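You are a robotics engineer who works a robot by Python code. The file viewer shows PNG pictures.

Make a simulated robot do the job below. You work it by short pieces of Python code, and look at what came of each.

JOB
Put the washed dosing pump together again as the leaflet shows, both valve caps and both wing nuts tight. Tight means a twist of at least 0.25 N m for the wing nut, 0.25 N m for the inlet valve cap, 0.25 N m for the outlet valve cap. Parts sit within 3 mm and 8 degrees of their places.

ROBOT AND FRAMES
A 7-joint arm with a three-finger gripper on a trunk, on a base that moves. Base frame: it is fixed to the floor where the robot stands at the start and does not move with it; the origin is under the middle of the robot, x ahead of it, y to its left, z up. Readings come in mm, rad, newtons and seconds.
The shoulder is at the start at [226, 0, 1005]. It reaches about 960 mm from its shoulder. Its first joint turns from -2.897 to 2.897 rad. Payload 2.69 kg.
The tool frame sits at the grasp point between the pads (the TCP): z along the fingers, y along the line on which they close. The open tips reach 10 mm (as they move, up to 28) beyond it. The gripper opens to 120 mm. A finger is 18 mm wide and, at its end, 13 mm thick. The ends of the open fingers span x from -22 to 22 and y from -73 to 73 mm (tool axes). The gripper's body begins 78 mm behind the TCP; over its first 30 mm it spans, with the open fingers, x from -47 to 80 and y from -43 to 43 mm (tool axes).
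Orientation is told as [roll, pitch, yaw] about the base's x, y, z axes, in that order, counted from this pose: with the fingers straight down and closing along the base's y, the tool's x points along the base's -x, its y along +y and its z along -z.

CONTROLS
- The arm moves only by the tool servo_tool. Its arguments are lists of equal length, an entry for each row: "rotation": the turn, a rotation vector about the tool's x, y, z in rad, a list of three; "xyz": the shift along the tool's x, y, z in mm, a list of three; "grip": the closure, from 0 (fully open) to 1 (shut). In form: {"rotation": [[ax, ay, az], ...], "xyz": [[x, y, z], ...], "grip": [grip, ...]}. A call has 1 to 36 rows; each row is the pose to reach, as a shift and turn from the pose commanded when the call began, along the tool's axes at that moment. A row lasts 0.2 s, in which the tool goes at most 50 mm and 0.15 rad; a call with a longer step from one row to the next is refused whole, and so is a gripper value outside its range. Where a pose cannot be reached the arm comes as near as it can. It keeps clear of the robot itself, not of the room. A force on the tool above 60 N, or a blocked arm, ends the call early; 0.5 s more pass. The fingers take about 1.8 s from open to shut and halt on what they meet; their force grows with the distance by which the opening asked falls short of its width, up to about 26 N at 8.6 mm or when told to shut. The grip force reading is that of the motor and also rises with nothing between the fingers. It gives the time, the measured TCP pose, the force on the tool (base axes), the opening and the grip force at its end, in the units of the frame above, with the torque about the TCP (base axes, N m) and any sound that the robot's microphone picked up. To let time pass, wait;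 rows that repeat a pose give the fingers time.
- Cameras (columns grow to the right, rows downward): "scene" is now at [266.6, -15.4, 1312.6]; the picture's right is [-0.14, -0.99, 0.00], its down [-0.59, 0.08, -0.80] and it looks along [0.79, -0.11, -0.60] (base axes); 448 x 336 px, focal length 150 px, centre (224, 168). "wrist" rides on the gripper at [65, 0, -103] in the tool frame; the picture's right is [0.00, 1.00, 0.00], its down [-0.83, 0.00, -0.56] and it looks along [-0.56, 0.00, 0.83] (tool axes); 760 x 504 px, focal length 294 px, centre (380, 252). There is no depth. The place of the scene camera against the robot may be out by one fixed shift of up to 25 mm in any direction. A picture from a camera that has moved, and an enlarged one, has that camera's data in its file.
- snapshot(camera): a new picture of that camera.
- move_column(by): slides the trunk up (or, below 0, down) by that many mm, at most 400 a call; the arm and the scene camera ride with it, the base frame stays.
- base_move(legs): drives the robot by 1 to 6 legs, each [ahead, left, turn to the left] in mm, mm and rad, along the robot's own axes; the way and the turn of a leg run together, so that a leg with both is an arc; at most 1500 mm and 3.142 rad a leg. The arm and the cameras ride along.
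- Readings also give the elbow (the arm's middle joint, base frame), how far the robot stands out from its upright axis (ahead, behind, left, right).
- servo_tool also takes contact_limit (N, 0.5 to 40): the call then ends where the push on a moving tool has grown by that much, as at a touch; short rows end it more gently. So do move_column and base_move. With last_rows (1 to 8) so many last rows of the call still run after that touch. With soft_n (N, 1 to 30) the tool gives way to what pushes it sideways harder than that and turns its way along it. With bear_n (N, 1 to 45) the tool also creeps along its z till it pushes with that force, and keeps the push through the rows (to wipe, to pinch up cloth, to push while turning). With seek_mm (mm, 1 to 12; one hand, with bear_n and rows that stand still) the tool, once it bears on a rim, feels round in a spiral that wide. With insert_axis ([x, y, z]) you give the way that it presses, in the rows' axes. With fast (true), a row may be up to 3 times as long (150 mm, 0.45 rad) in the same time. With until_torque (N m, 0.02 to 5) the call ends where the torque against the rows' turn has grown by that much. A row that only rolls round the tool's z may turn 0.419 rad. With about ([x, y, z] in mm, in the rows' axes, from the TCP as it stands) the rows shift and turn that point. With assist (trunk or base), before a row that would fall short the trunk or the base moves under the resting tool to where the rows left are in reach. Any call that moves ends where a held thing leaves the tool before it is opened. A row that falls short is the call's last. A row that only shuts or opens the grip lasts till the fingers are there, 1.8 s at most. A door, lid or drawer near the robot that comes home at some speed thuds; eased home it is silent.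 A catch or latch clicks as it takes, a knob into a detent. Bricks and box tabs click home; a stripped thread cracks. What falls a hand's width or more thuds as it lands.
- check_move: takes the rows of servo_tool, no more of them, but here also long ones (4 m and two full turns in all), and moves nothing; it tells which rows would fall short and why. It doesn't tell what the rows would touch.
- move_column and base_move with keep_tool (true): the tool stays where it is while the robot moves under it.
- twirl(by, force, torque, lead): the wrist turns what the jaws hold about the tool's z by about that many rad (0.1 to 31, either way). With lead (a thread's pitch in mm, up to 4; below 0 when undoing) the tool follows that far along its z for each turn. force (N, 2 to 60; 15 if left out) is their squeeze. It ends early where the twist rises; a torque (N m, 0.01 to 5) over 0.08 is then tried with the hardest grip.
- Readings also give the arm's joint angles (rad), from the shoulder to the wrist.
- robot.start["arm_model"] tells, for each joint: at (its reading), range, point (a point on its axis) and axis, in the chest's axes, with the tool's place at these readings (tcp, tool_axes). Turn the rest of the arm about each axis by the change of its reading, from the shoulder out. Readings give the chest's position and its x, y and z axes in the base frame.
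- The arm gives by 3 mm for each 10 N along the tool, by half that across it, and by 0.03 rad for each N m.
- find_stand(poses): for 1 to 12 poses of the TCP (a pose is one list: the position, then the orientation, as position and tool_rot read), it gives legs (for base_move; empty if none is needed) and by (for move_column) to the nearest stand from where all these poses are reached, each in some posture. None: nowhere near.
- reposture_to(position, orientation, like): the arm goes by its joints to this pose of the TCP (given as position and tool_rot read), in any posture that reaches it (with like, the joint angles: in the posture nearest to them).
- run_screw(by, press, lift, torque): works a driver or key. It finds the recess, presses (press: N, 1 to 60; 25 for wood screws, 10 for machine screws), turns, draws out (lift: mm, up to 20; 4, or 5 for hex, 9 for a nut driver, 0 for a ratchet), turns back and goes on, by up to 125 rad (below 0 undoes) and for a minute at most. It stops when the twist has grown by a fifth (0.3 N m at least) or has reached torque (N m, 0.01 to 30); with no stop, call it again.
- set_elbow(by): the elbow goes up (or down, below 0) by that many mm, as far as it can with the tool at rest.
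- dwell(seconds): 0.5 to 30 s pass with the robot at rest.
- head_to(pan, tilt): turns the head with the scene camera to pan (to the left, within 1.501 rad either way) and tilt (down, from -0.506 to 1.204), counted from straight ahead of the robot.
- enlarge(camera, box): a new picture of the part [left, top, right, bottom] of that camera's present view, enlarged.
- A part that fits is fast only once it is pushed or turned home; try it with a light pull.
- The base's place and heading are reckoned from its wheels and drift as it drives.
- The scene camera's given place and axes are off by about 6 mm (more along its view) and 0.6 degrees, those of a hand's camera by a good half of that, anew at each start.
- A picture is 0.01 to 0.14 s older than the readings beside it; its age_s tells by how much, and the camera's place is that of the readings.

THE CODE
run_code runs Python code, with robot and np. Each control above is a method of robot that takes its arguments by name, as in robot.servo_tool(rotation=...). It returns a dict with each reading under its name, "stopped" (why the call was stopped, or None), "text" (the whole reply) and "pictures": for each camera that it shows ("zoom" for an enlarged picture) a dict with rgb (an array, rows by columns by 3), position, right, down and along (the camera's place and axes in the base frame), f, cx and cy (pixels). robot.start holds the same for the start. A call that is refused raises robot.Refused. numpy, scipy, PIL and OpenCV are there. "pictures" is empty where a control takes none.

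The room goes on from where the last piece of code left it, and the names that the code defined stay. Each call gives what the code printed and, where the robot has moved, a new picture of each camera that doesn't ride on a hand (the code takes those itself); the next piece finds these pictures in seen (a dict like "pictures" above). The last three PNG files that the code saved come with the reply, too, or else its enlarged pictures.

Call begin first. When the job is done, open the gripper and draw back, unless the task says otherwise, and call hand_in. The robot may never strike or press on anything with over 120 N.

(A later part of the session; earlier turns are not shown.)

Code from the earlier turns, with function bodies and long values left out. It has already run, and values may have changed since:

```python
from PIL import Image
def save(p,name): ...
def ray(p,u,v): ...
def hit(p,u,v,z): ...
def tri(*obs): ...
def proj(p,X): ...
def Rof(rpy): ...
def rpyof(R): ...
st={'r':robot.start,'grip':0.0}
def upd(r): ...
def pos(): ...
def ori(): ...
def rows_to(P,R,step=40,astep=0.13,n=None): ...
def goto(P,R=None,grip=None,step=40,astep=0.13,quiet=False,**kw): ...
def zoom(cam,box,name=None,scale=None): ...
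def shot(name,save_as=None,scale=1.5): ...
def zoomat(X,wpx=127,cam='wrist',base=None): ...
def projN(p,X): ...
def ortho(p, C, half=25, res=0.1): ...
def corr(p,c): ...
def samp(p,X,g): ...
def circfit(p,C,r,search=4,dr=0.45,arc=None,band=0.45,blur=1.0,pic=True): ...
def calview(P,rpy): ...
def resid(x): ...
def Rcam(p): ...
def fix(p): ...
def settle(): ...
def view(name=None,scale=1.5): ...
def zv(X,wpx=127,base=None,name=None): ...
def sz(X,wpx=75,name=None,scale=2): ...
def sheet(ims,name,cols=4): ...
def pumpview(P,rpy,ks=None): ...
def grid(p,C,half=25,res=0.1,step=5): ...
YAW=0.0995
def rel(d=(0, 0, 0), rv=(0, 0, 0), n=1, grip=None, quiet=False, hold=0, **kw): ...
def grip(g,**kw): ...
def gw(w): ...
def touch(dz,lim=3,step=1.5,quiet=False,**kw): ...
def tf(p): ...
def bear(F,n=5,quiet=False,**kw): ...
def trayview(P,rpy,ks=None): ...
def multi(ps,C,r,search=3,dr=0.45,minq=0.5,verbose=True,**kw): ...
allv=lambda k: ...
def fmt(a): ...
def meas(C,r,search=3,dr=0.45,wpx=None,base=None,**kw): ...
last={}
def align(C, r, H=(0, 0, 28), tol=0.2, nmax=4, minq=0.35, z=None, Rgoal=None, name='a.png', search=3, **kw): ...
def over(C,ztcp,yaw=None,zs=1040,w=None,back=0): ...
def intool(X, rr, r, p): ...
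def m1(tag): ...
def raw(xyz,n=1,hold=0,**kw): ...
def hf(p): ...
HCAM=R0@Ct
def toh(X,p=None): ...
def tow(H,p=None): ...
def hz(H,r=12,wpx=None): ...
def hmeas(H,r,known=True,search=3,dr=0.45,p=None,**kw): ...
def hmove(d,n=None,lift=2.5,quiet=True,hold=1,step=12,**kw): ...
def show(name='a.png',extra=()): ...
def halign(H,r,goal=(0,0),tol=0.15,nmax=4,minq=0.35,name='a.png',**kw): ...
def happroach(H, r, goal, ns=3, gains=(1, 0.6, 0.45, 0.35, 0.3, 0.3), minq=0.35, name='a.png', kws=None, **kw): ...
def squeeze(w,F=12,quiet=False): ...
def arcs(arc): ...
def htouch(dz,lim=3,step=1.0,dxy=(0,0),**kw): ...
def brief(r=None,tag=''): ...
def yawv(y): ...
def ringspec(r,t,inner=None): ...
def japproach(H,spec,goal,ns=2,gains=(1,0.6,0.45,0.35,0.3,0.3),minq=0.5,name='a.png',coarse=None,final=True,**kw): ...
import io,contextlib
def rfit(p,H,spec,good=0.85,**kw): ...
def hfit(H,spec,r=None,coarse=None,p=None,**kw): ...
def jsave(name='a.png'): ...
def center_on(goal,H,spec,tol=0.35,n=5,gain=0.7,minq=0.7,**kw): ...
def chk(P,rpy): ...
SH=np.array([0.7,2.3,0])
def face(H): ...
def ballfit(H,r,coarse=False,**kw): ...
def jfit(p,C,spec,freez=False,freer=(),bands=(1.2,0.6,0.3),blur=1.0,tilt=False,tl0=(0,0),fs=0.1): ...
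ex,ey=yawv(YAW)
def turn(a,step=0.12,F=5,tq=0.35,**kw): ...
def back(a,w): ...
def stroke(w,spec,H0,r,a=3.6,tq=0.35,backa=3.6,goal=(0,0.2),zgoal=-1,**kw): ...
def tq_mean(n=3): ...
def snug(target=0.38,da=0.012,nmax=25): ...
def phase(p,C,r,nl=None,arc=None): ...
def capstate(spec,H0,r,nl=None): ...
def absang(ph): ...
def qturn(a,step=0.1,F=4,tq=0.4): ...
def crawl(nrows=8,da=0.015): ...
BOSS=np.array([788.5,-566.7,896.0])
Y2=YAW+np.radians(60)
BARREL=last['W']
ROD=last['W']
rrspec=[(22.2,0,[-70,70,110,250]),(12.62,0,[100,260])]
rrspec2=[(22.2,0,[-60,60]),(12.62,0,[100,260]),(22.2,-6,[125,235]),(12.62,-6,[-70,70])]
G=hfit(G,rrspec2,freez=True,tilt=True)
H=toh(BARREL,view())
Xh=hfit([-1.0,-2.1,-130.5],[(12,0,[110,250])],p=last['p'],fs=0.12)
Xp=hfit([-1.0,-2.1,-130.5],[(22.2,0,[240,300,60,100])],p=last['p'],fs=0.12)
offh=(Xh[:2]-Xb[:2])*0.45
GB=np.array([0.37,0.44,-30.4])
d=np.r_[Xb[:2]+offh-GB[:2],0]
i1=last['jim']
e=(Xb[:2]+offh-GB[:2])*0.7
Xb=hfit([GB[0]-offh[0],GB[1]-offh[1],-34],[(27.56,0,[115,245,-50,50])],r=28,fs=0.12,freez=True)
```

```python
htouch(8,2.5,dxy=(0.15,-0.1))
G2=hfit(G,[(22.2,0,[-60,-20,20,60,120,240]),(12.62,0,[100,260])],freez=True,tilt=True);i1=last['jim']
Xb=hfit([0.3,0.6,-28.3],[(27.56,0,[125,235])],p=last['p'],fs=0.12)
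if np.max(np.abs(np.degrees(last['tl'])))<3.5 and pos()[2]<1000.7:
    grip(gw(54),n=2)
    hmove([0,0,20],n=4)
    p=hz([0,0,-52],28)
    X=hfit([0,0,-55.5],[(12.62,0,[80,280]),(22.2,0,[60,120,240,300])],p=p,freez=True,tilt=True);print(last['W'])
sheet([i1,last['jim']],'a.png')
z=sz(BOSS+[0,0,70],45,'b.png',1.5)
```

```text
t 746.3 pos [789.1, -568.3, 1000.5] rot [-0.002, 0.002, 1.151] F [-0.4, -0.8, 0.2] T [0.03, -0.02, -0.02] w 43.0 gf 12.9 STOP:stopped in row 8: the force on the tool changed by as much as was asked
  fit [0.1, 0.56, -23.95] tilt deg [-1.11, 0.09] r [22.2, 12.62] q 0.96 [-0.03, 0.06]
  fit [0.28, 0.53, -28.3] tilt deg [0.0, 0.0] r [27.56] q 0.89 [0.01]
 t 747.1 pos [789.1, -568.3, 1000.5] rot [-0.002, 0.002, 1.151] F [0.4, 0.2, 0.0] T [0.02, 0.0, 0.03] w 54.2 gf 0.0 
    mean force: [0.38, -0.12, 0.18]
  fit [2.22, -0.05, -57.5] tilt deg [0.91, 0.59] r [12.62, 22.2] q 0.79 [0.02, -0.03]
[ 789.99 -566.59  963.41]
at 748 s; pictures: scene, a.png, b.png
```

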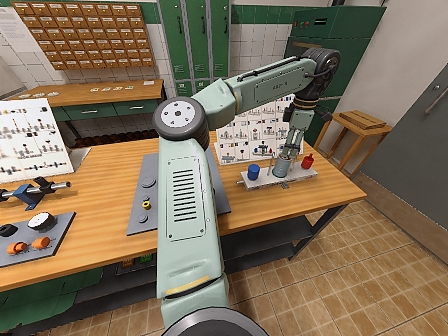

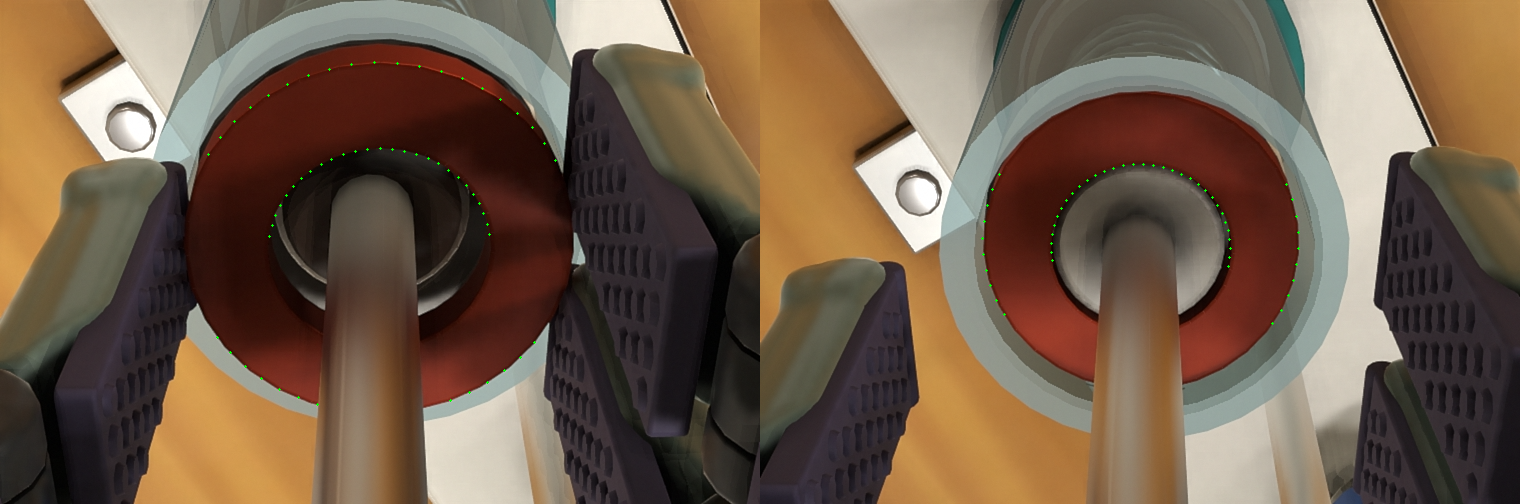

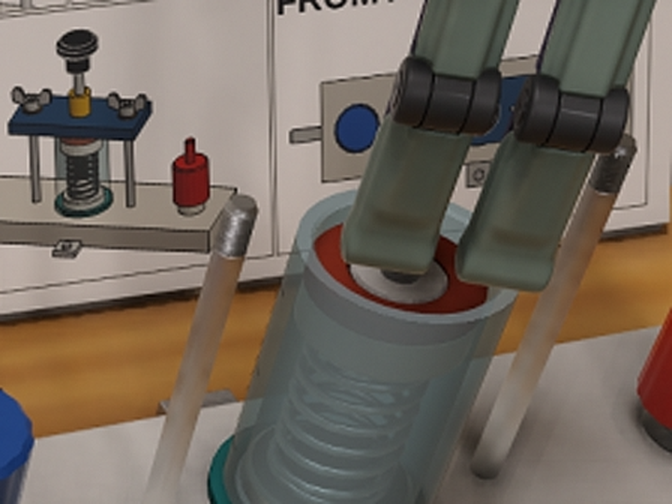

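```python
hmove([0,0,68],n=6,contact_limit=4)
Y3=YAW-np.pi/2
goto([720,-540,1088],[0,0,YAW+0.5],quiet=True)
goto([760,-300,1070],[0,0,YAW-0.5],grip=gw(80),quiet=True)
PL=np.array([984.0,-195.4,882])+SH
goto([900,-200,1020],[0,0,Y3],quiet=True)
goto([PL[0],PL[1],980],[0,0,Y3]);settle();print(st['r']['joint angles'])
v=view();pl1=zv(PL,330)
Image.fromarray(grid(pl1,PL,75,0.15,step=10)).save('a.png');Image.fromarray(pl1['rgb']).save('b.png')
```

```text
t 757.9 pos [984.5, -192.6, 979.0] rot [-0.002, 0.006, -1.468] F [1.3, 0.1, -0.3] T [0.02, -0.01, -0.01] w 80.4 gf 0.1 
[-0.478, 1.815, 1.454, 0.923, -1.695, -1.806, 1.094]
at 758 s; pictures: scene, a.png, b.png
```

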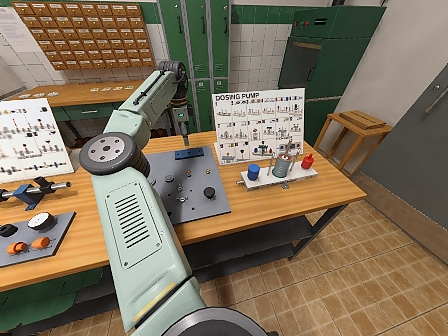

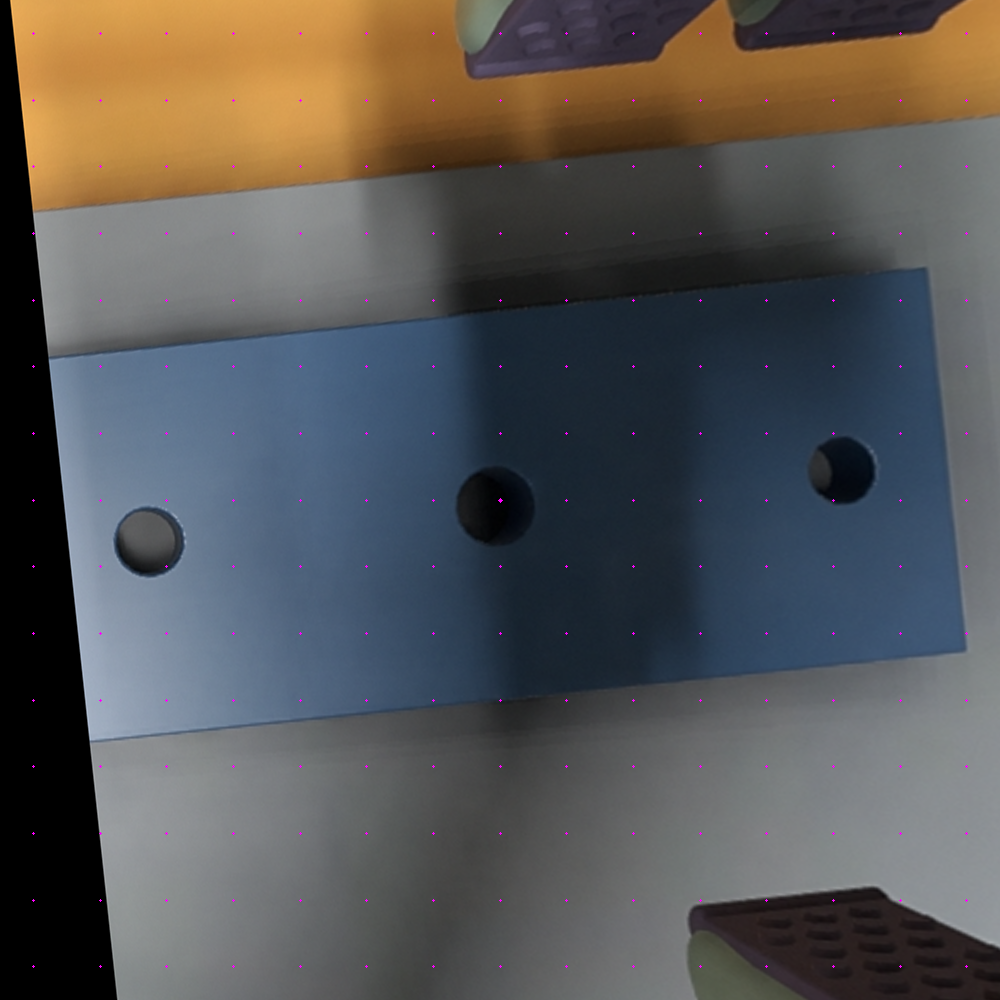

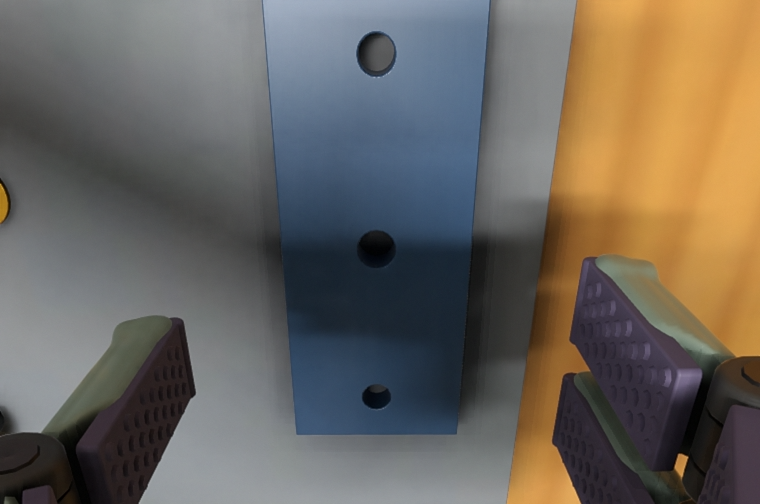

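```python
def holes(H,rs=(5.05,5.85,5.05),ang=0.0,free=True):
    out=[];ims=[]
    for s,r in zip((-52,0,52),rs):
        Hh=np.array(H)+s*np.array([np.cos(ang),np.sin(ang),0])
        p=hz(Hh,8);s_=io.StringIO()
        with contextlib.redirect_stdout(s_): X=hfit(Hh,[(r,0,None)],p=p,coarse=(r,0),freer=(0,) if free else ())
        print('   hole',fmt(X),'r',fmt(last['rs']),'q',round(float(last['jq']),2));out.append(X);u,v=proj(p,X);u=int(np.clip(u,150,610));v=int(np.clip(v,150,354));ims.append(last['jim'][v-150:v+150,u-150:u+150])
    out=np.array(out);k=104/np.linalg.norm(out[2]-out[0]);out=HCAM+(out-HCAM)*k
    a=np.arctan2(*(out[2]-out[0])[[1,0]]);print('  centre',fmt(out[1]),'mid of ends',fmt((out[0]+out[2])/2),'ang',round(a,4),'k',round(k,4))
    last['him']=np.hstack(ims);return out,a
H=toh(PL+[-0.8,0.6,0],view())
grip(gw(68),quiet=True)
o,a=holes(H)
d=np.r_[o[1][:2],o[1][2]+45];hmove(d)
o,a=holes(o[1]-d)
if abs(a)>0.006: rel(rv=[0,0,-a],quiet=True)
d=np.r_[o[1][:2]*0.7,o[1][2]+17];hmove(d,step=6,contact_limit=4,quiet=False)
o,a=holes(o[1]-d)
grip(gw(61),quiet=True);r=grip(1.0,n=2)
hmove([0,0,25],n=5,quiet=False)
o,a=holes(o[1]);Image.fromarray(last['him']).save('a.png');view('b.png',1)
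```

```text
hole [-51.25, -0.57, -97.29] r [5.31] q 1.0
   hole [1.1, -0.62, -97.29] r [5.88] q 0.81
   hole [53.44, -0.68, -97.29] r [5.0] q 0.98
  centre [0.65, -0.62, -95.94] mid of ends [0.64, -0.62, -95.94] ang -0.001 k 0.9934
   hole [-51.68, -0.57, -45.0] r [5.27] q 0.99
   hole [-0.04, -0.58, -45.0] r [5.58] q 0.75
   hole [52.17, -0.72, -45.0] r [4.96] q 0.89
  centre [0.06, -0.58, -45.23] mid of ends [0.35, -0.65, -45.23] ang -0.0015 k 1.0015
 t 761.7 pos [984.1, -192.0, 901.0] rot [0.005, 0.004, -1.467] F [0.3, -0.5, 0.0] T [-0.02, 0.02, 0.03] w 68.6 gf 0.0 
   hole [-51.11, 0.21, -17.0] r [5.26] q 0.98
   hole [0.42, 0.21, -17.0] r [5.57] q 0.75
   hole [52.53, 0.14, -17.0] r [4.95] q 0.88
  centre [0.66, 0.22, -17.44] mid of ends [0.95, 0.18, -17.44] ang -0.0007 k 1.0035
 t 763.3 pos [984.1, -192.0, 901.1] rot [0.006, 0.004, -1.467] F [0.2, 0.1, 0.0] T [-0.02, -0.05, -0.03] w 57.8 gf 25.4 
    mean force: [-0.23, -0.2, 0.3]
 t 764.7 pos [984.4, -193.0, 924.9] rot [0.005, 0.003, -1.467] F [-0.7, 0.2, -1.3] T [0.0, -0.04, 0.03] w 57.8 gf 25.8 
   hole [-50.99, -0.02, -17.44] r [5.28] q 0.96
   hole [0.92, 0.01, -17.44] r [5.78] q 0.9
   hole [52.97, -0.02, -17.44] r [4.97] q 0.86
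  centre [0.95, 0.01, -17.48] mid of ends [1.02, -0.02, -17.48] ang 0.0 k 1.0004
at 765 s; pictures: scene, a.png, b.png
```

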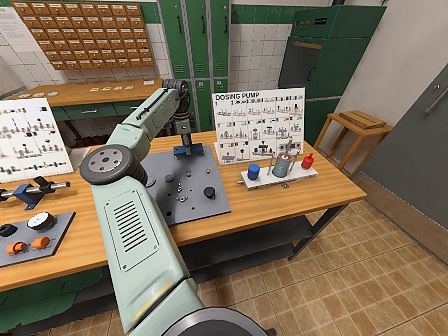

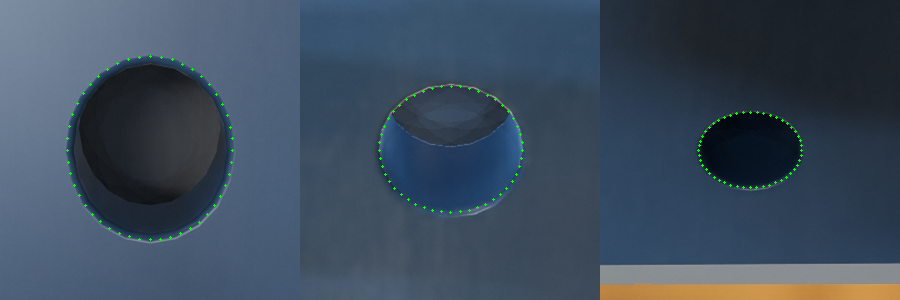

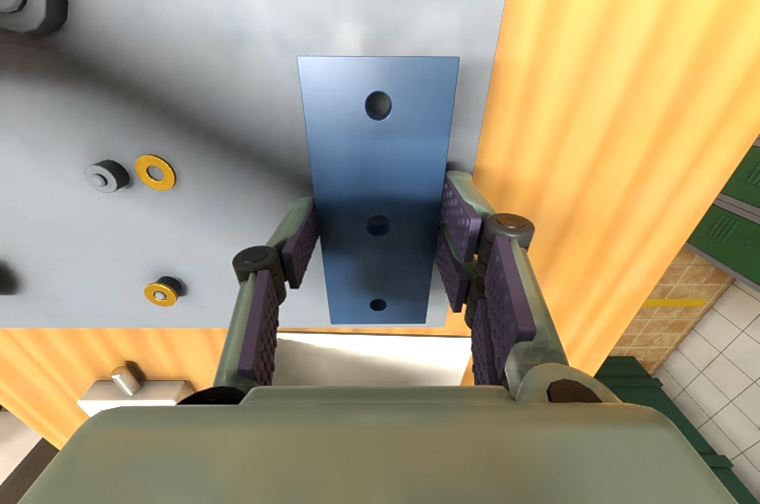

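```python
GP=np.array([1.0,0.0,-17.5])
goto([960,-190,1000],quiet=True)
goto([820,-200,1088],[0,0,Y3],quiet=True)
goto([720,-400,1092],[0,0,Y3],quiet=True)
goto(ROD*[1,1,0]+[0,0,1092]-ex*85,[0,0,Y3]);settle();print(st['r']['joint angles'])
SLs=np.array([783.3,-515.6,998]);SRs=np.array([793.8,-619.0,998])
v=view('b.png',1)
res=[]
for X0,r in ((SLs,2.8),(ROD,3.78),(SRs,2.8)):
    H=toh(X0,v);X=hfit(H,[(r,0,None)],r=8,coarse=(r,0),freer=(0,));res.append((X,last['W'],last['jim']));print(last['W'])
sheet([r[2][102:402,230:530] for r in res],'a.png')
```

```text
t 770.0 pos [704.3, -577.9, 1094.0] rot [0.002, 0.003, -1.467] F [-0.4, 0.0, -1.5] T [-0.04, -0.01, 0.02] w 57.8 gf 25.6 
[-0.077, 2.068, 1.279, 1.525, -2.077, -1.848, -0.031]
  fit [-52.59, 86.13, -95.52] tilt deg [0.0, 0.0] r [2.99] q 0.97 [-0.0]
[ 783.22 -515.28  998.  ]
  fit [0.17, 86.7, -49.72] tilt deg [0.0, 0.0] r [3.88] q 0.65 [0.01]
[ 789.32 -567.73 1043.76]
  fit [55.87, 82.41, -95.44] tilt deg [0.0, 0.0] r [2.69] q 0.32 [0.01]
[ 790.81 -623.54  998.  ]
at 770 s; pictures: scene, b.png, a.png
```

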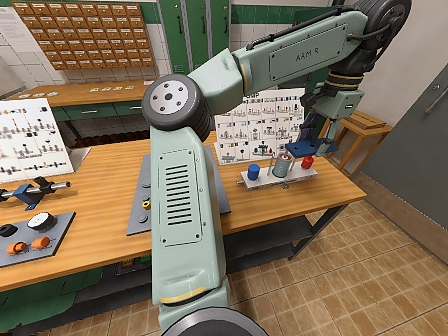

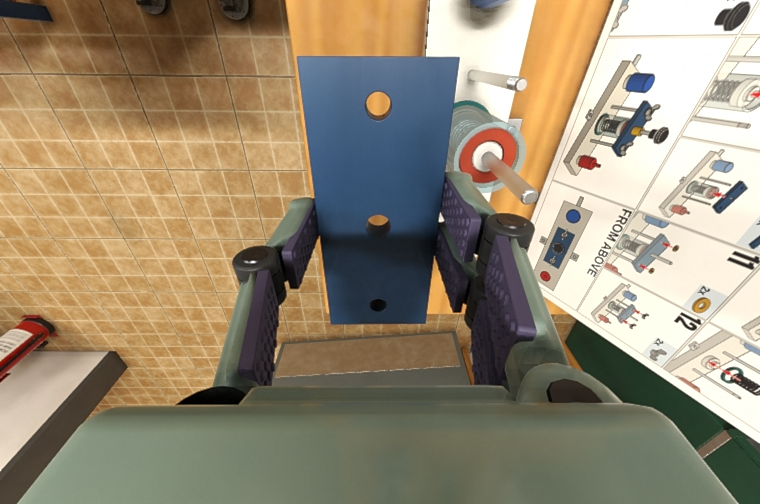

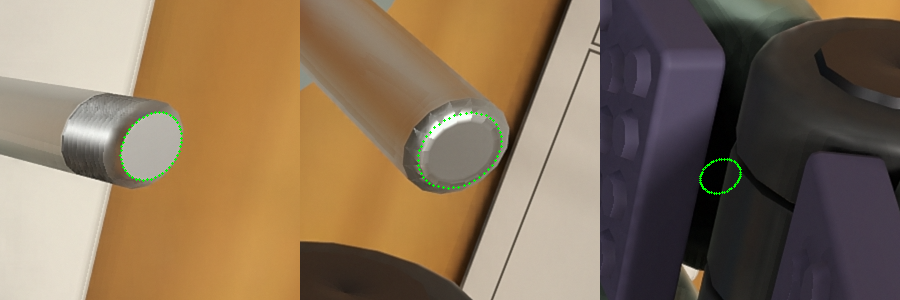

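```python
rel(rv=[0,0,0.003],d=[0,0,2],quiet=True)
hmove([-0.9,86.5,-2],step=20,contact_limit=4)
hmove([0,0,-17],step=5,contact_limit=3);settle();brief()
v=view();print(toh(ROD,v),toh(SLs,v),toh(SRs,v))
o,a=holes(GP)
p1=hz([0,0,-28],8);p2=hz([-51,0,-30],8)
sheet([p1['rgb'],p2['rgb']],'a.png')
z=sz(ROD,50,'b.png',1.5)
```

```text
t 776.5 pos [789.9, -565.4, 1077.6] rot [-0.001, 0.0, -1.466] F [0.0, -0.2, -1.7] T [0.03, 0.04, -0.01] w 57.8 gf 24.9 
    mean force: [-0.21, 0.32, -2.21]
[  1.44  -1.4  -33.1 ] [-50.91  -1.14 -78.87] [ 53.02  -1.48 -78.86]
   hole [-50.93, 0.01, -17.5] r [4.87] q 0.9
   hole [0.89, 0.02, -17.5] r [5.77] q 0.91
   hole [53.0, -0.03, -17.5] r [4.9] q 0.86
  centre [0.93, 0.02, -17.58] mid of ends [1.08, -0.01, -17.58] ang -0.0004 k 1.0006
at 777 s; pictures: scene, a.png, b.png
```

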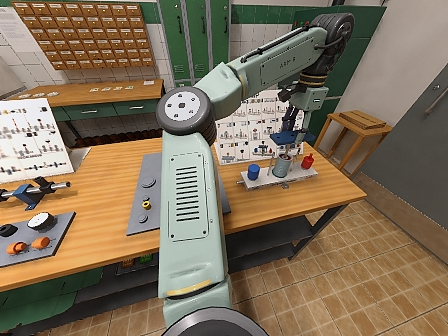

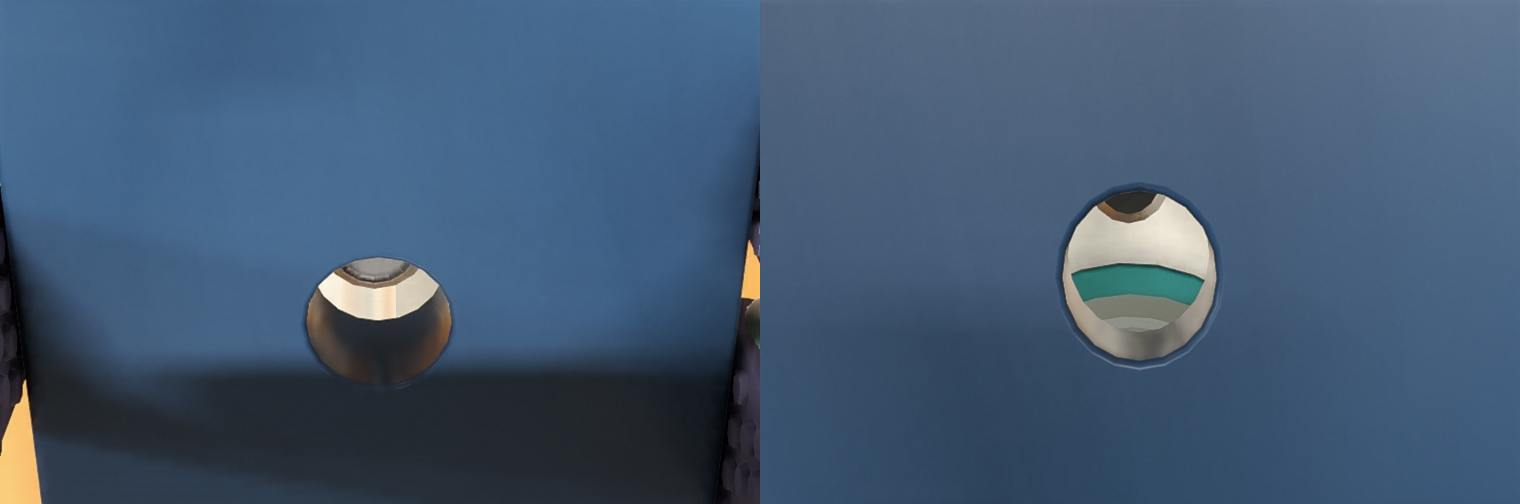

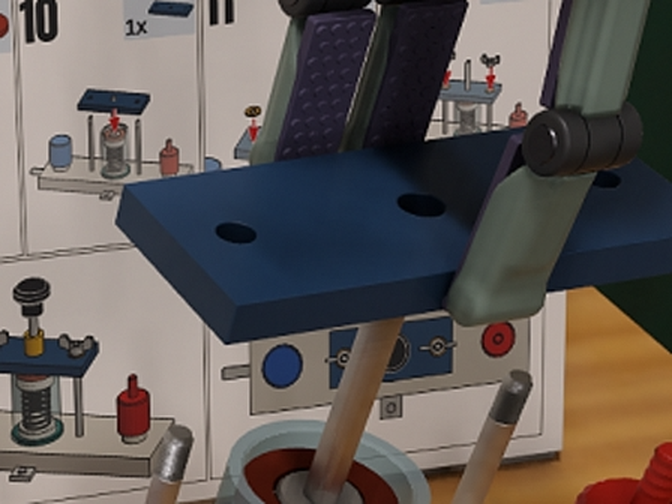

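```python
Xr=hfit([1.2,-0.2,-33.3],[(4.95,-1.2,[-45,45]),(3.78,0,[-40,40])],p=p1);i1=last['jim']
Xs=hfit([-51,-0.9,-79],[(3.95,-1.0,[-55,55]),(3.0,0,[-55,55])],p=p2)
sheet([i1[150:400,230:530],last['jim'][150:400,230:530]],'a.png')
```

```text
fit [1.68, -0.37, -33.3] tilt deg [0.0, 0.0] r [4.95, 3.78] q 0.84 [-0.0, -0.01]
  fit [-51.36, -0.99, -79.0] tilt deg [0.0, 0.0] r [3.95, 3.0] q 0.97 [-0.03, 0.02]
at 777 s; pictures: a.png
```

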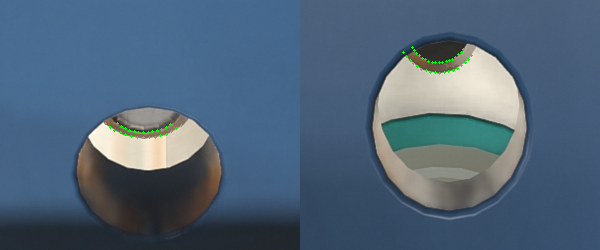

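```python
hmove([0.25,-0.5,-2],n=2,lift=0,contact_limit=3)
r=hmove([0,0,-16],n=16,lift=0,hold=0,contact_limit=2.5,quiet=False)
if not r['stopped']:
    r=hmove([0,0,-28],n=14,lift=0,hold=0,contact_limit=2.5,quiet=False)
settle();v=view();H=toh(SLs,v);print(H)
p2=hz([-51,0,-30],8)
Xs=hfit([-51.5,-0.4,H[2]],[(3.0,0,None),(3.95,-1.0,[-80,80])],p=p2,coarse=(3,0));jsave()
z=sz(ROD+[0,0,-50],60,'b.png',1.5)
```

```text
t 781.0 pos [789.4, -568.0, 1058.1] rot [-0.001, 0.0, -1.466] F [0.2, 0.6, -2.4] T [0.0, -0.04, 0.01] w 57.8 gf 25.1 
 t 784.1 pos [788.9, -567.9, 1030.3] rot [-0.001, 0.002, -1.466] F [1.5, -0.6, -2.8] T [0.04, 0.03, 0.0] w 57.8 gf 25.4 
[-51.84   0.22 -32.71]
  fit [-52.1, -0.03, -32.71] tilt deg [0.0, 0.0] r [3.0, 3.95] q 0.85 [-0.02, -0.08]
at 785 s; pictures: scene, a.png, b.png
```

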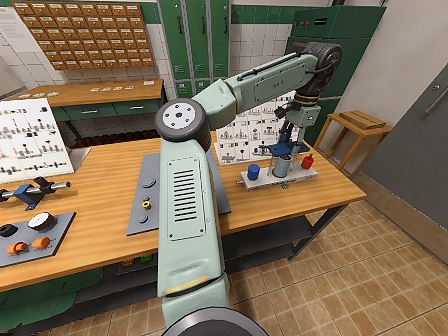

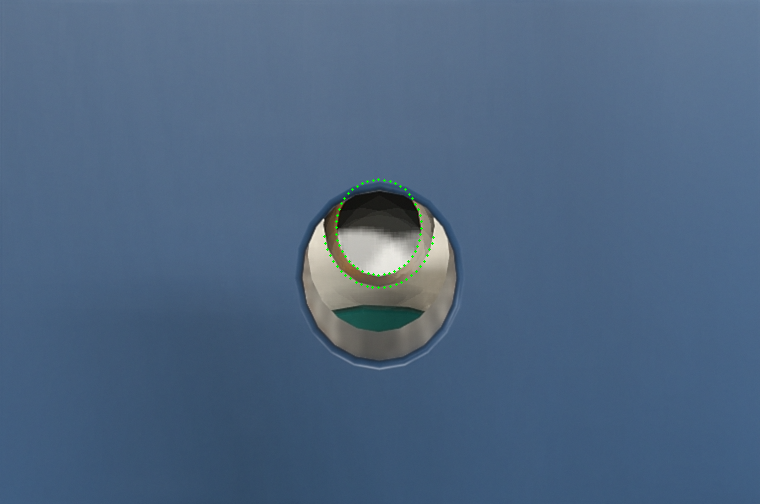

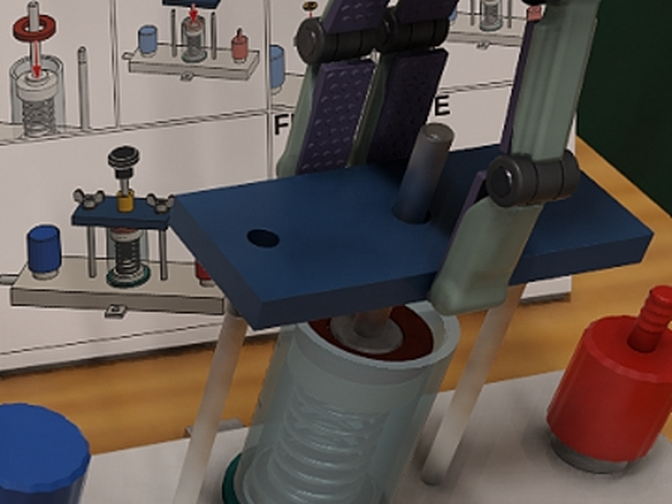

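```python
hmove([-0.85,0,-1.5],n=1,lift=0,contact_limit=3)
p2=hz([-51,0,-30],8)
Xs=hfit([-51.2,0,H[2]+1.5],[(3.0,0,[-120,120]),(3.95,-1.0,[-80,80])],p=p2)
e=(Xs[:2]-[-51,0])*0.5
hmove([e[0],e[1],-3],n=3,lift=0,contact_limit=3,quiet=False)
htouch(29,3.5)
settle();v=view();print(tow(GP,v));brief()
z=sz(ROD+[0,0,-50],60,'b.png',1.5)
```

```text
fit [-51.0, -0.53, -31.21] tilt deg [0.0, 0.0] r [3.0, 3.95] q 0.96 [0.03, -0.06]
 t 786.3 pos [789.2, -565.2, 1026.2] rot [-0.001, 0.0, -1.466] F [-0.3, 0.3, -3.2] T [-0.01, 0.01, 0.03] w 57.8 gf 25.7 
 t 792.3 pos [788.4, -565.4, 1001.7] rot [-0.001, 0.0, -1.468] F [0.5, 0.4, -1.2] T [0.02, -0.01, -0.01] w 57.8 gf 25.6 STOP:stopped in row 27: the force on the tool changed by as much as was asked
[ 788.54 -566.91  983.95]
 t 792.8 pos [788.4, -565.3, 1001.7] rot [-0.001, 0.0, -1.466] F [-0.3, 0.6, -2.0] T [0.0, -0.04, 0.01] w 57.8 gf 25.9 
    mean force: [0.03, -0.16, -2.43]
at 793 s; pictures: scene, b.png
```

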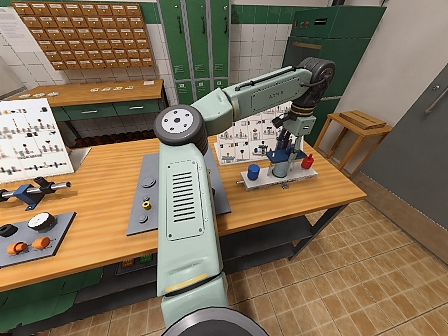

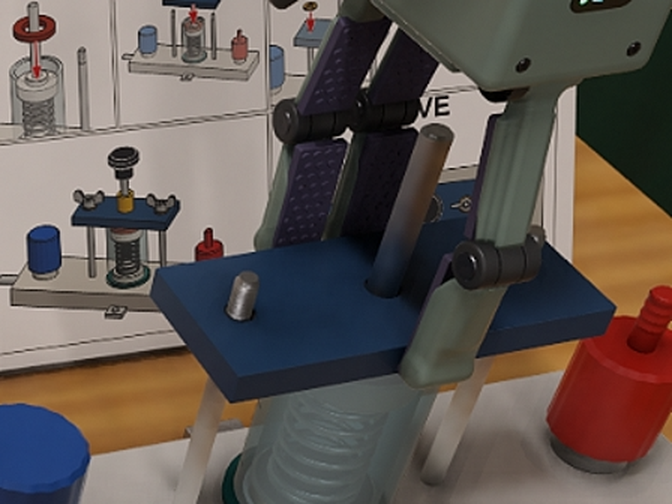

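```python
bear(2,4)
grip(gw(72),n=2)
hmove([0,0,40],n=5,contact_limit=4)
settle();v=view();p=zv([788.7,-567.2,983],330,base=v)
Image.fromarray(grid(p,[788.7,-567.2,983],75,0.15,step=10)).save('a.png')
hmove([0,0,48],n=5,contact_limit=4)
goto([720,-540,1090],[0,0,Y3+0.6],quiet=True)
goto([760,-330,1060],[0,0,YAW],grip=gw(30),quiet=True)
WP=np.array([845.6,-278.0,882])+SH
goto([WP[0],WP[1],1000],[0,0,YAW],quiet=True)
goto([WP[0],WP[1],945],[0,0,YAW],step=15,contact_limit=4);settle()
H=toh(WP,view())
X=hfit(H,[(10,0,None),(4.7,0,None)],coarse=(10,0),freez=True,freer=(1,));print(last['W']);jsave('b.png')
```

```text
t 793.7 pos [788.4, -565.3, 1001.6] rot [0.001, 0.002, -1.466] F [0.9, 0.1, -0.3] T [0.03, -0.07, 0.0] w 57.8 gf 25.8 
    mean force: [-0.21, -0.08, -0.48]
 t 794.5 pos [788.7, -565.8, 1001.4] rot [0.001, 0.002, -1.468] F [-0.5, -0.7, 0.1] T [0.0, 0.01, 0.0] w 71.9 gf 0.1 
    mean force: [0.02, -0.14, -0.01]
 t 806.4 pos [845.0, -276.8, 945.1] rot [0.001, -0.006, 0.098] F [-0.3, 0.0, 1.2] T [-0.01, 0.02, -0.03] w 30.5 gf 0.0 
  fit [-0.1, 0.57, -63.72] tilt deg [0.0, 0.0] r [10.0, 4.47] q 0.94 [-0.0, -0.0]
[ 845.78 -275.91  882.25]
at 807 s; pictures: scene, a.png, b.png
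```

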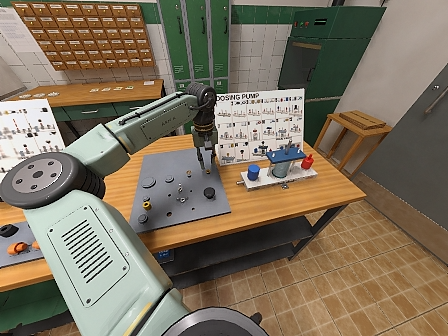

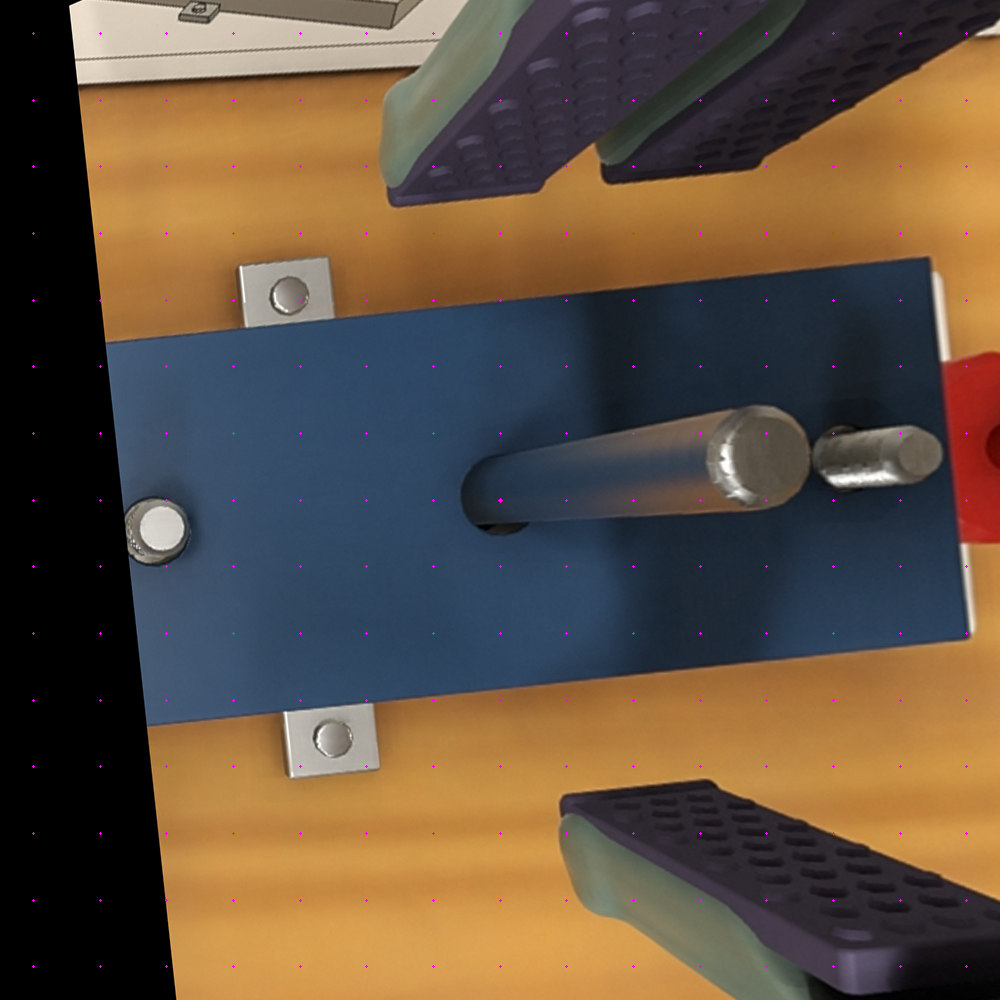

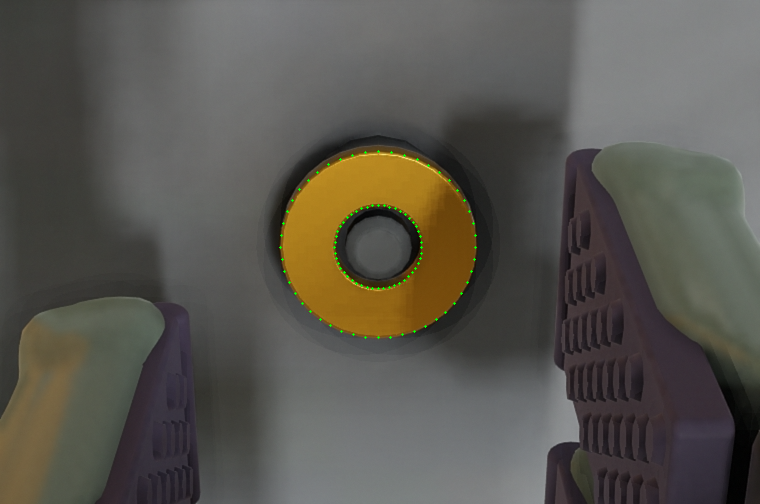

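```python
wspec=[(10,0,[-70,70,110,250]),(4.47,0,None)]
grip(gw(27),quiet=True)
X=japproach(X,wspec,[0,0.4,-24.6],ns=3,freez=True,name=None)
squeeze(19,10)
hmove([0,0,20],n=5,quiet=False)
wspec2=[(10,0,[-60,60]),(4.47,0,[100,260]),(10,-2,[125,235]),(4.47,-2,[-70,70])]
G=hfit([0,0.5,-24.6],wspec2,freez=True,tilt=True,freer=(3,));jsave()
```

```text
fit [0.08, 0.55, -64.16] tilt deg [0.0, 0.0] r [10.0, 4.47] q 0.86 [0.0, -0.02]
  fit [-0.63, -0.16, -50.49] tilt deg [0.0, 0.0] r [10.0, 4.47] q 0.88 [0.01, -0.01]
  fit [-0.28, -0.08, -38.1] tilt deg [0.0, 0.0] r [10.0, 4.47] q 0.96 [0.01, -0.03]
  fit [-0.03, -0.01, -24.4] tilt deg [0.0, 0.0] r [10.0, 4.47] q 0.95 [0.02, -0.04]
  world [846.18, -274.8, 881.74] tcp [846.1, -275.0, 906.3]
 t 810.9 pos [846.0, -274.9, 906.1] rot [0.001, -0.006, 0.098] F [1.0, 0.5, -0.3] T [0.03, 0.03, 0.01] w 18.4 gf 7.0 
    mean force: [-0.03, 0.07, -0.35]
 t 812.2 pos [844.9, -276.7, 926.4] rot [0.001, -0.006, 0.098] F [-0.2, 0.2, -0.2] T [0.01, -0.04, -0.01] w 18.4 gf 6.7 
  fit [-0.81, 0.77, -22.64] tilt deg [0.17, 1.53] r [10.0, 4.47, 10.0, 4.4] q 0.93 [-0.02, -0.05, 0.05, -0.0]
at 812 s; pictures: scene, a.png
```

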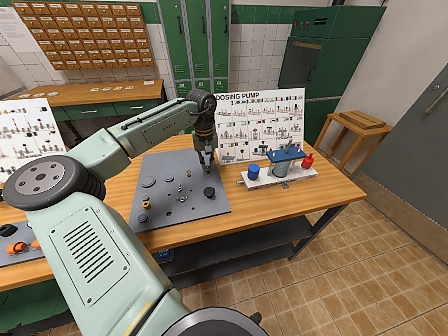

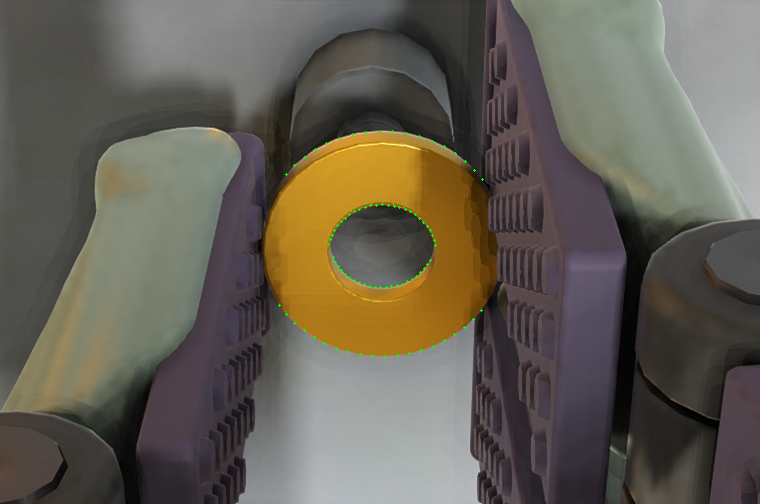

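```python
wspec2=[(10.12,0,[-60,60]),(4.47,0,[100,260]),(10.12,-2,[125,235]),(4.45,-2,[-70,70])]
goto([845,-276,1000],quiet=True)
goto([760,-330,1085],[0,0,YAW],quiet=True)
goto([720,-600,1085],[0,0,YAW],quiet=True)
goto([SRs[0],SRs[1],1075],[0,0,YAW],step=20,contact_limit=4);settle()
G=hfit([-0.05,0.78,-24.2],wspec2,tilt=True)
H=toh(SRs,view());print(H)
studspec=[(3.0,0,None)]
X=hfit(H,studspec,r=8,coarse=(3,0));print(last['W']);i1=last['jim']
d=np.r_[X[:2]-G[:2],X[2]+28.3];hmove(d,step=8,contact_limit=3)
X=hfit([G[0],G[1],-28.3],[(3.0,0,[-110,110]),(3.95,-1,[-60,60])],r=8);print(last['W'])
sheet([i1,last['jim']],'a.png');brief()
```

```text
t 819.5 pos [791.9, -618.4, 1075.5] rot [-0.003, -0.001, 0.108] F [0.5, -0.3, -0.7] T [0.0, 0.01, 0.0] w 18.4 gf 7.2 
  fit [0.01, 0.79, -24.2] tilt deg [0.28, 1.06] r [10.12, 4.47, 10.12, 4.45] q 0.91 [-0.04, -0.0, -0.0, 0.02]
[ -0.98  -1.13 -76.89]
  fit [-0.77, -0.78, -76.89] tilt deg [0.0, 0.0] r [3.0] q 0.77 [0.03]
[ 793.97 -618.62  998.  ]
  fit [-0.06, 0.75, -28.3] tilt deg [0.0, 0.0] r [3.0, 3.95] q 0.57 [0.03, -0.03]
[ 792.71 -619.    998.62]
 t 822.4 pos [792.9, -619.2, 1026.8] rot [-0.003, -0.001, 0.109] F [0.1, -0.6, -0.4] T [-0.02, -0.01, 0.0] w 18.4 gf 6.9
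at 822 s; pictures: scene, a.png
```

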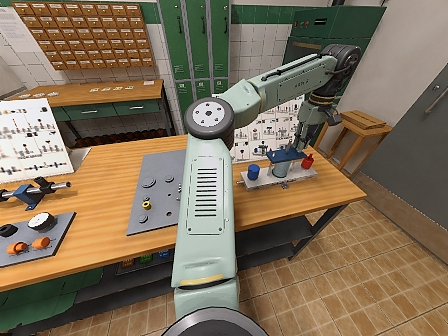

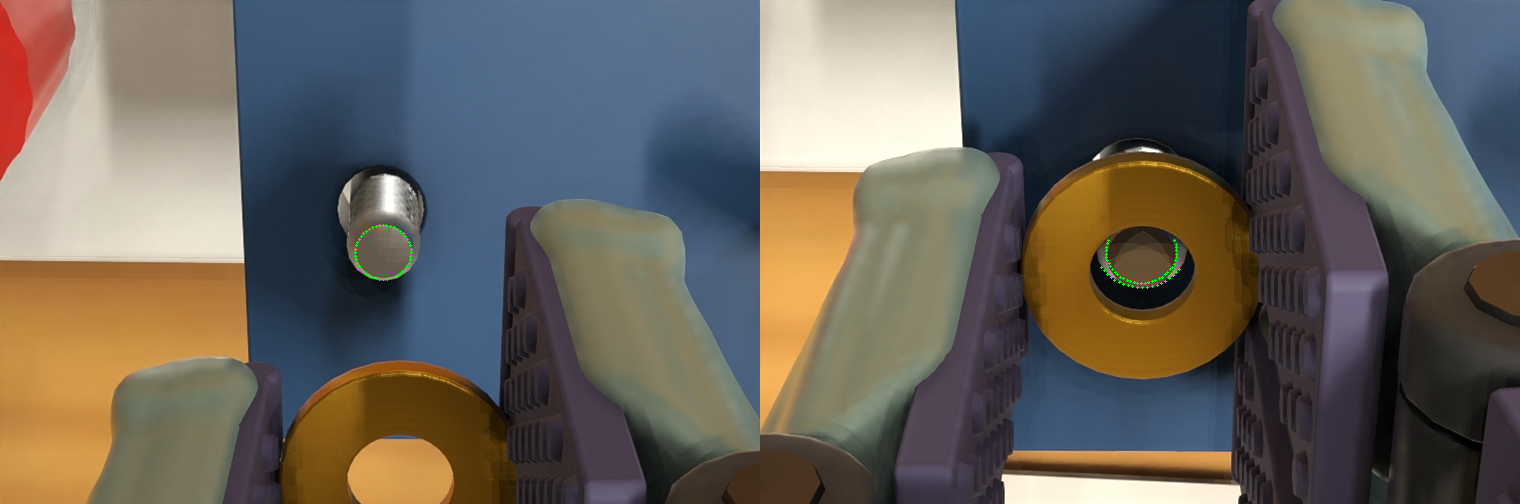

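```python
hmove([0,0,-5],n=5,lift=0,contact_limit=2.5,quiet=False)
p=hz([0,0,-24],10)
G2=hfit(G,[(10.12,0,[-60,60]),(10.12,-2,[125,235])],p=p,tilt=True);i1=last['jim']
tl=np.degrees(last['tl'])
X=hfit([G[0],G[1],-23.3],[(3.0,0,None)],p=p)
if np.max(np.abs(tl))<6:
    htouch(13,2.5,dxy=(X[:2]-G[:2])*0.5)
    G2=hfit(G,[(10.12,0,[-60,-30,30,60]),(10.12,-2,[125,235])],tilt=True,r=10)
sheet([i1,last['jim']],'a.png')
```

```text
t 823.9 pos [792.7, -619.8, 1022.8] rot [-0.005, -0.001, 0.109] F [-0.2, 0.0, 0.7] T [-0.04, -0.01, 0.01] w 18.4 gf 6.3 
  fit [-0.01, 0.78, -24.2] tilt deg [0.24, 0.29] r [10.12, 10.12] q 0.99 [-0.0, 0.0]
  fit [-0.09, 0.69, -23.3] tilt deg [0.0, 0.0] r [3.0] q 0.66 [-0.02]
 t 826.9 pos [793.2, -620.2, 1012.1] rot [-0.003, -0.001, 0.109] F [0.6, -0.2, 0.1] T [-0.01, 0.02, 0.02] w 18.4 gf 6.8 STOP:stopped in row 13: the force on the tool changed by as much as was asked
  fit [-0.47, 0.84, -24.2] tilt deg [2.25, -43.25] r [10.12, 10.12] q 0.96 [-0.0, 0.0]
at 827 s; pictures: scene, a.png
```

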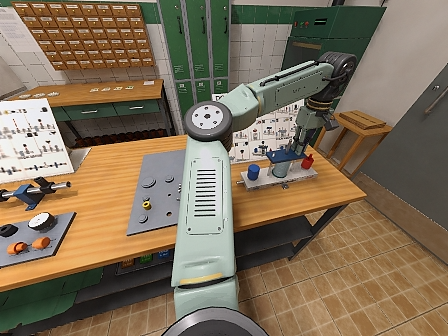

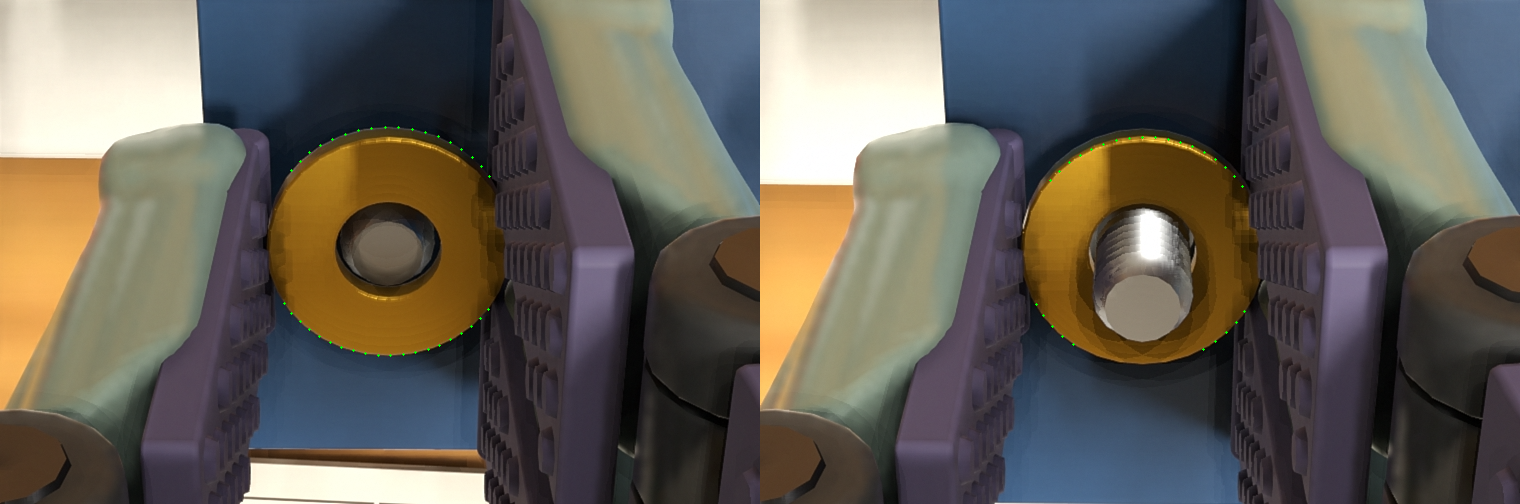

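```python
grip(gw(27),n=2,quiet=True)
hmove([0,0,22],n=4)
p=hz([0,0,-48],10)
X=hfit([0,0.7,-49],[(10.0,0,[-130,-25,25,130]),(10.12,-2,[125,235])],p=p,tilt=True,freez=True);print(last['W']);jsave()
z=sz(SRs+[0,0,-12],30,'b.png',1.5)
```

```text
fit [-0.36, 0.25, -48.8] tilt deg [-0.05, -40.83] r [10.0, 10.12] q 0.87 [-0.01, 0.0]
[ 793.1  -619.56  985.92]
at 829 s; pictures: scene, a.png, b.png
```

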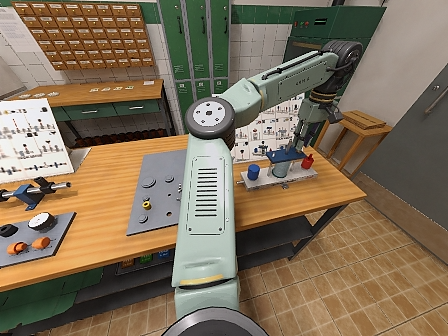

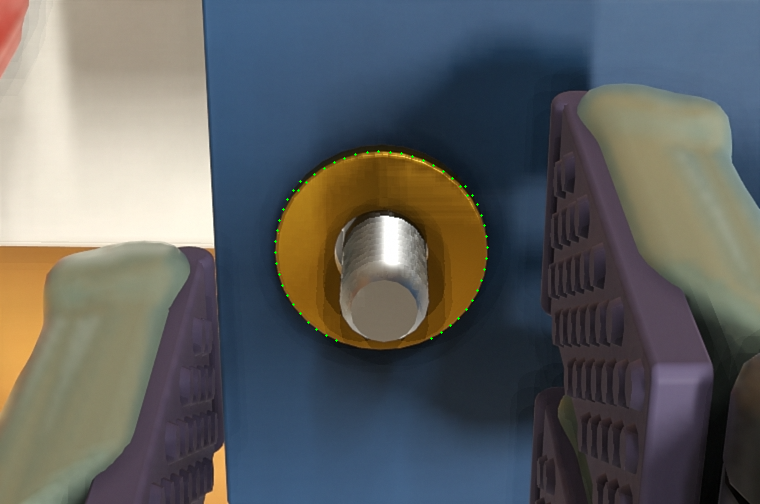

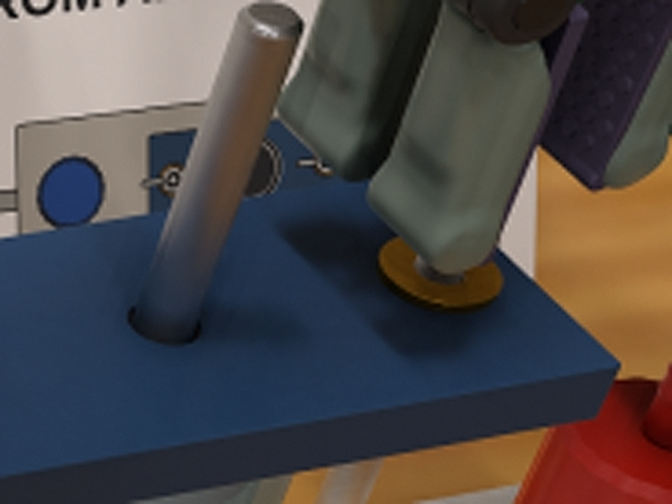

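```python
X=hfit([0,0.3,-49],[(9.95,0,[-130,-25,25,130,130,230])],p=p,tilt=True,freez=True);print(last['W'])
hmove([0,0,55],n=5)
goto([720,-590,1088],[0,0,YAW],quiet=True)
goto([760,-330,1060],[0,0,YAW],grip=gw(28),quiet=True)
WF=np.array([861.2,-195.2,872])+SH
goto([WF[0],WF[1],990],[0,0,YAW],quiet=True)
goto([WF[0],WF[1],935],[0,0,YAW],step=15,contact_limit=4);settle()
H=toh(WF,view())
X=hfit(H,[(9.95,0,None),(4.47,0,None)],coarse=(10,0),freez=True,r=22);print(last['W'])
Image.fromarray(np.hstack([grid(last['p'],X+[-10,0,8],25,0.1)[:500,:500],last['jim'][:500]])).save('a.png')
```

```text
fit [-0.12, 0.24, -47.74] tilt deg [0.29, 0.09] r [9.95] q 1.0 [-0.0]
[ 793.33 -619.54  986.98]
 t 837.1 pos [862.3, -193.7, 933.7] rot [0.006, 0.003, 0.102] F [0.1, 1.1, -0.1] T [-0.01, -0.01, 0.02] w 27.4 gf 0.1 
  fit [-1.71, 0.71, -61.71] tilt deg [0.0, 0.0] r [9.95, 4.47] q 0.99 [0.02, -0.07]
[ 861.51 -192.83  872.55]
at 838 s; pictures: scene, a.png
```

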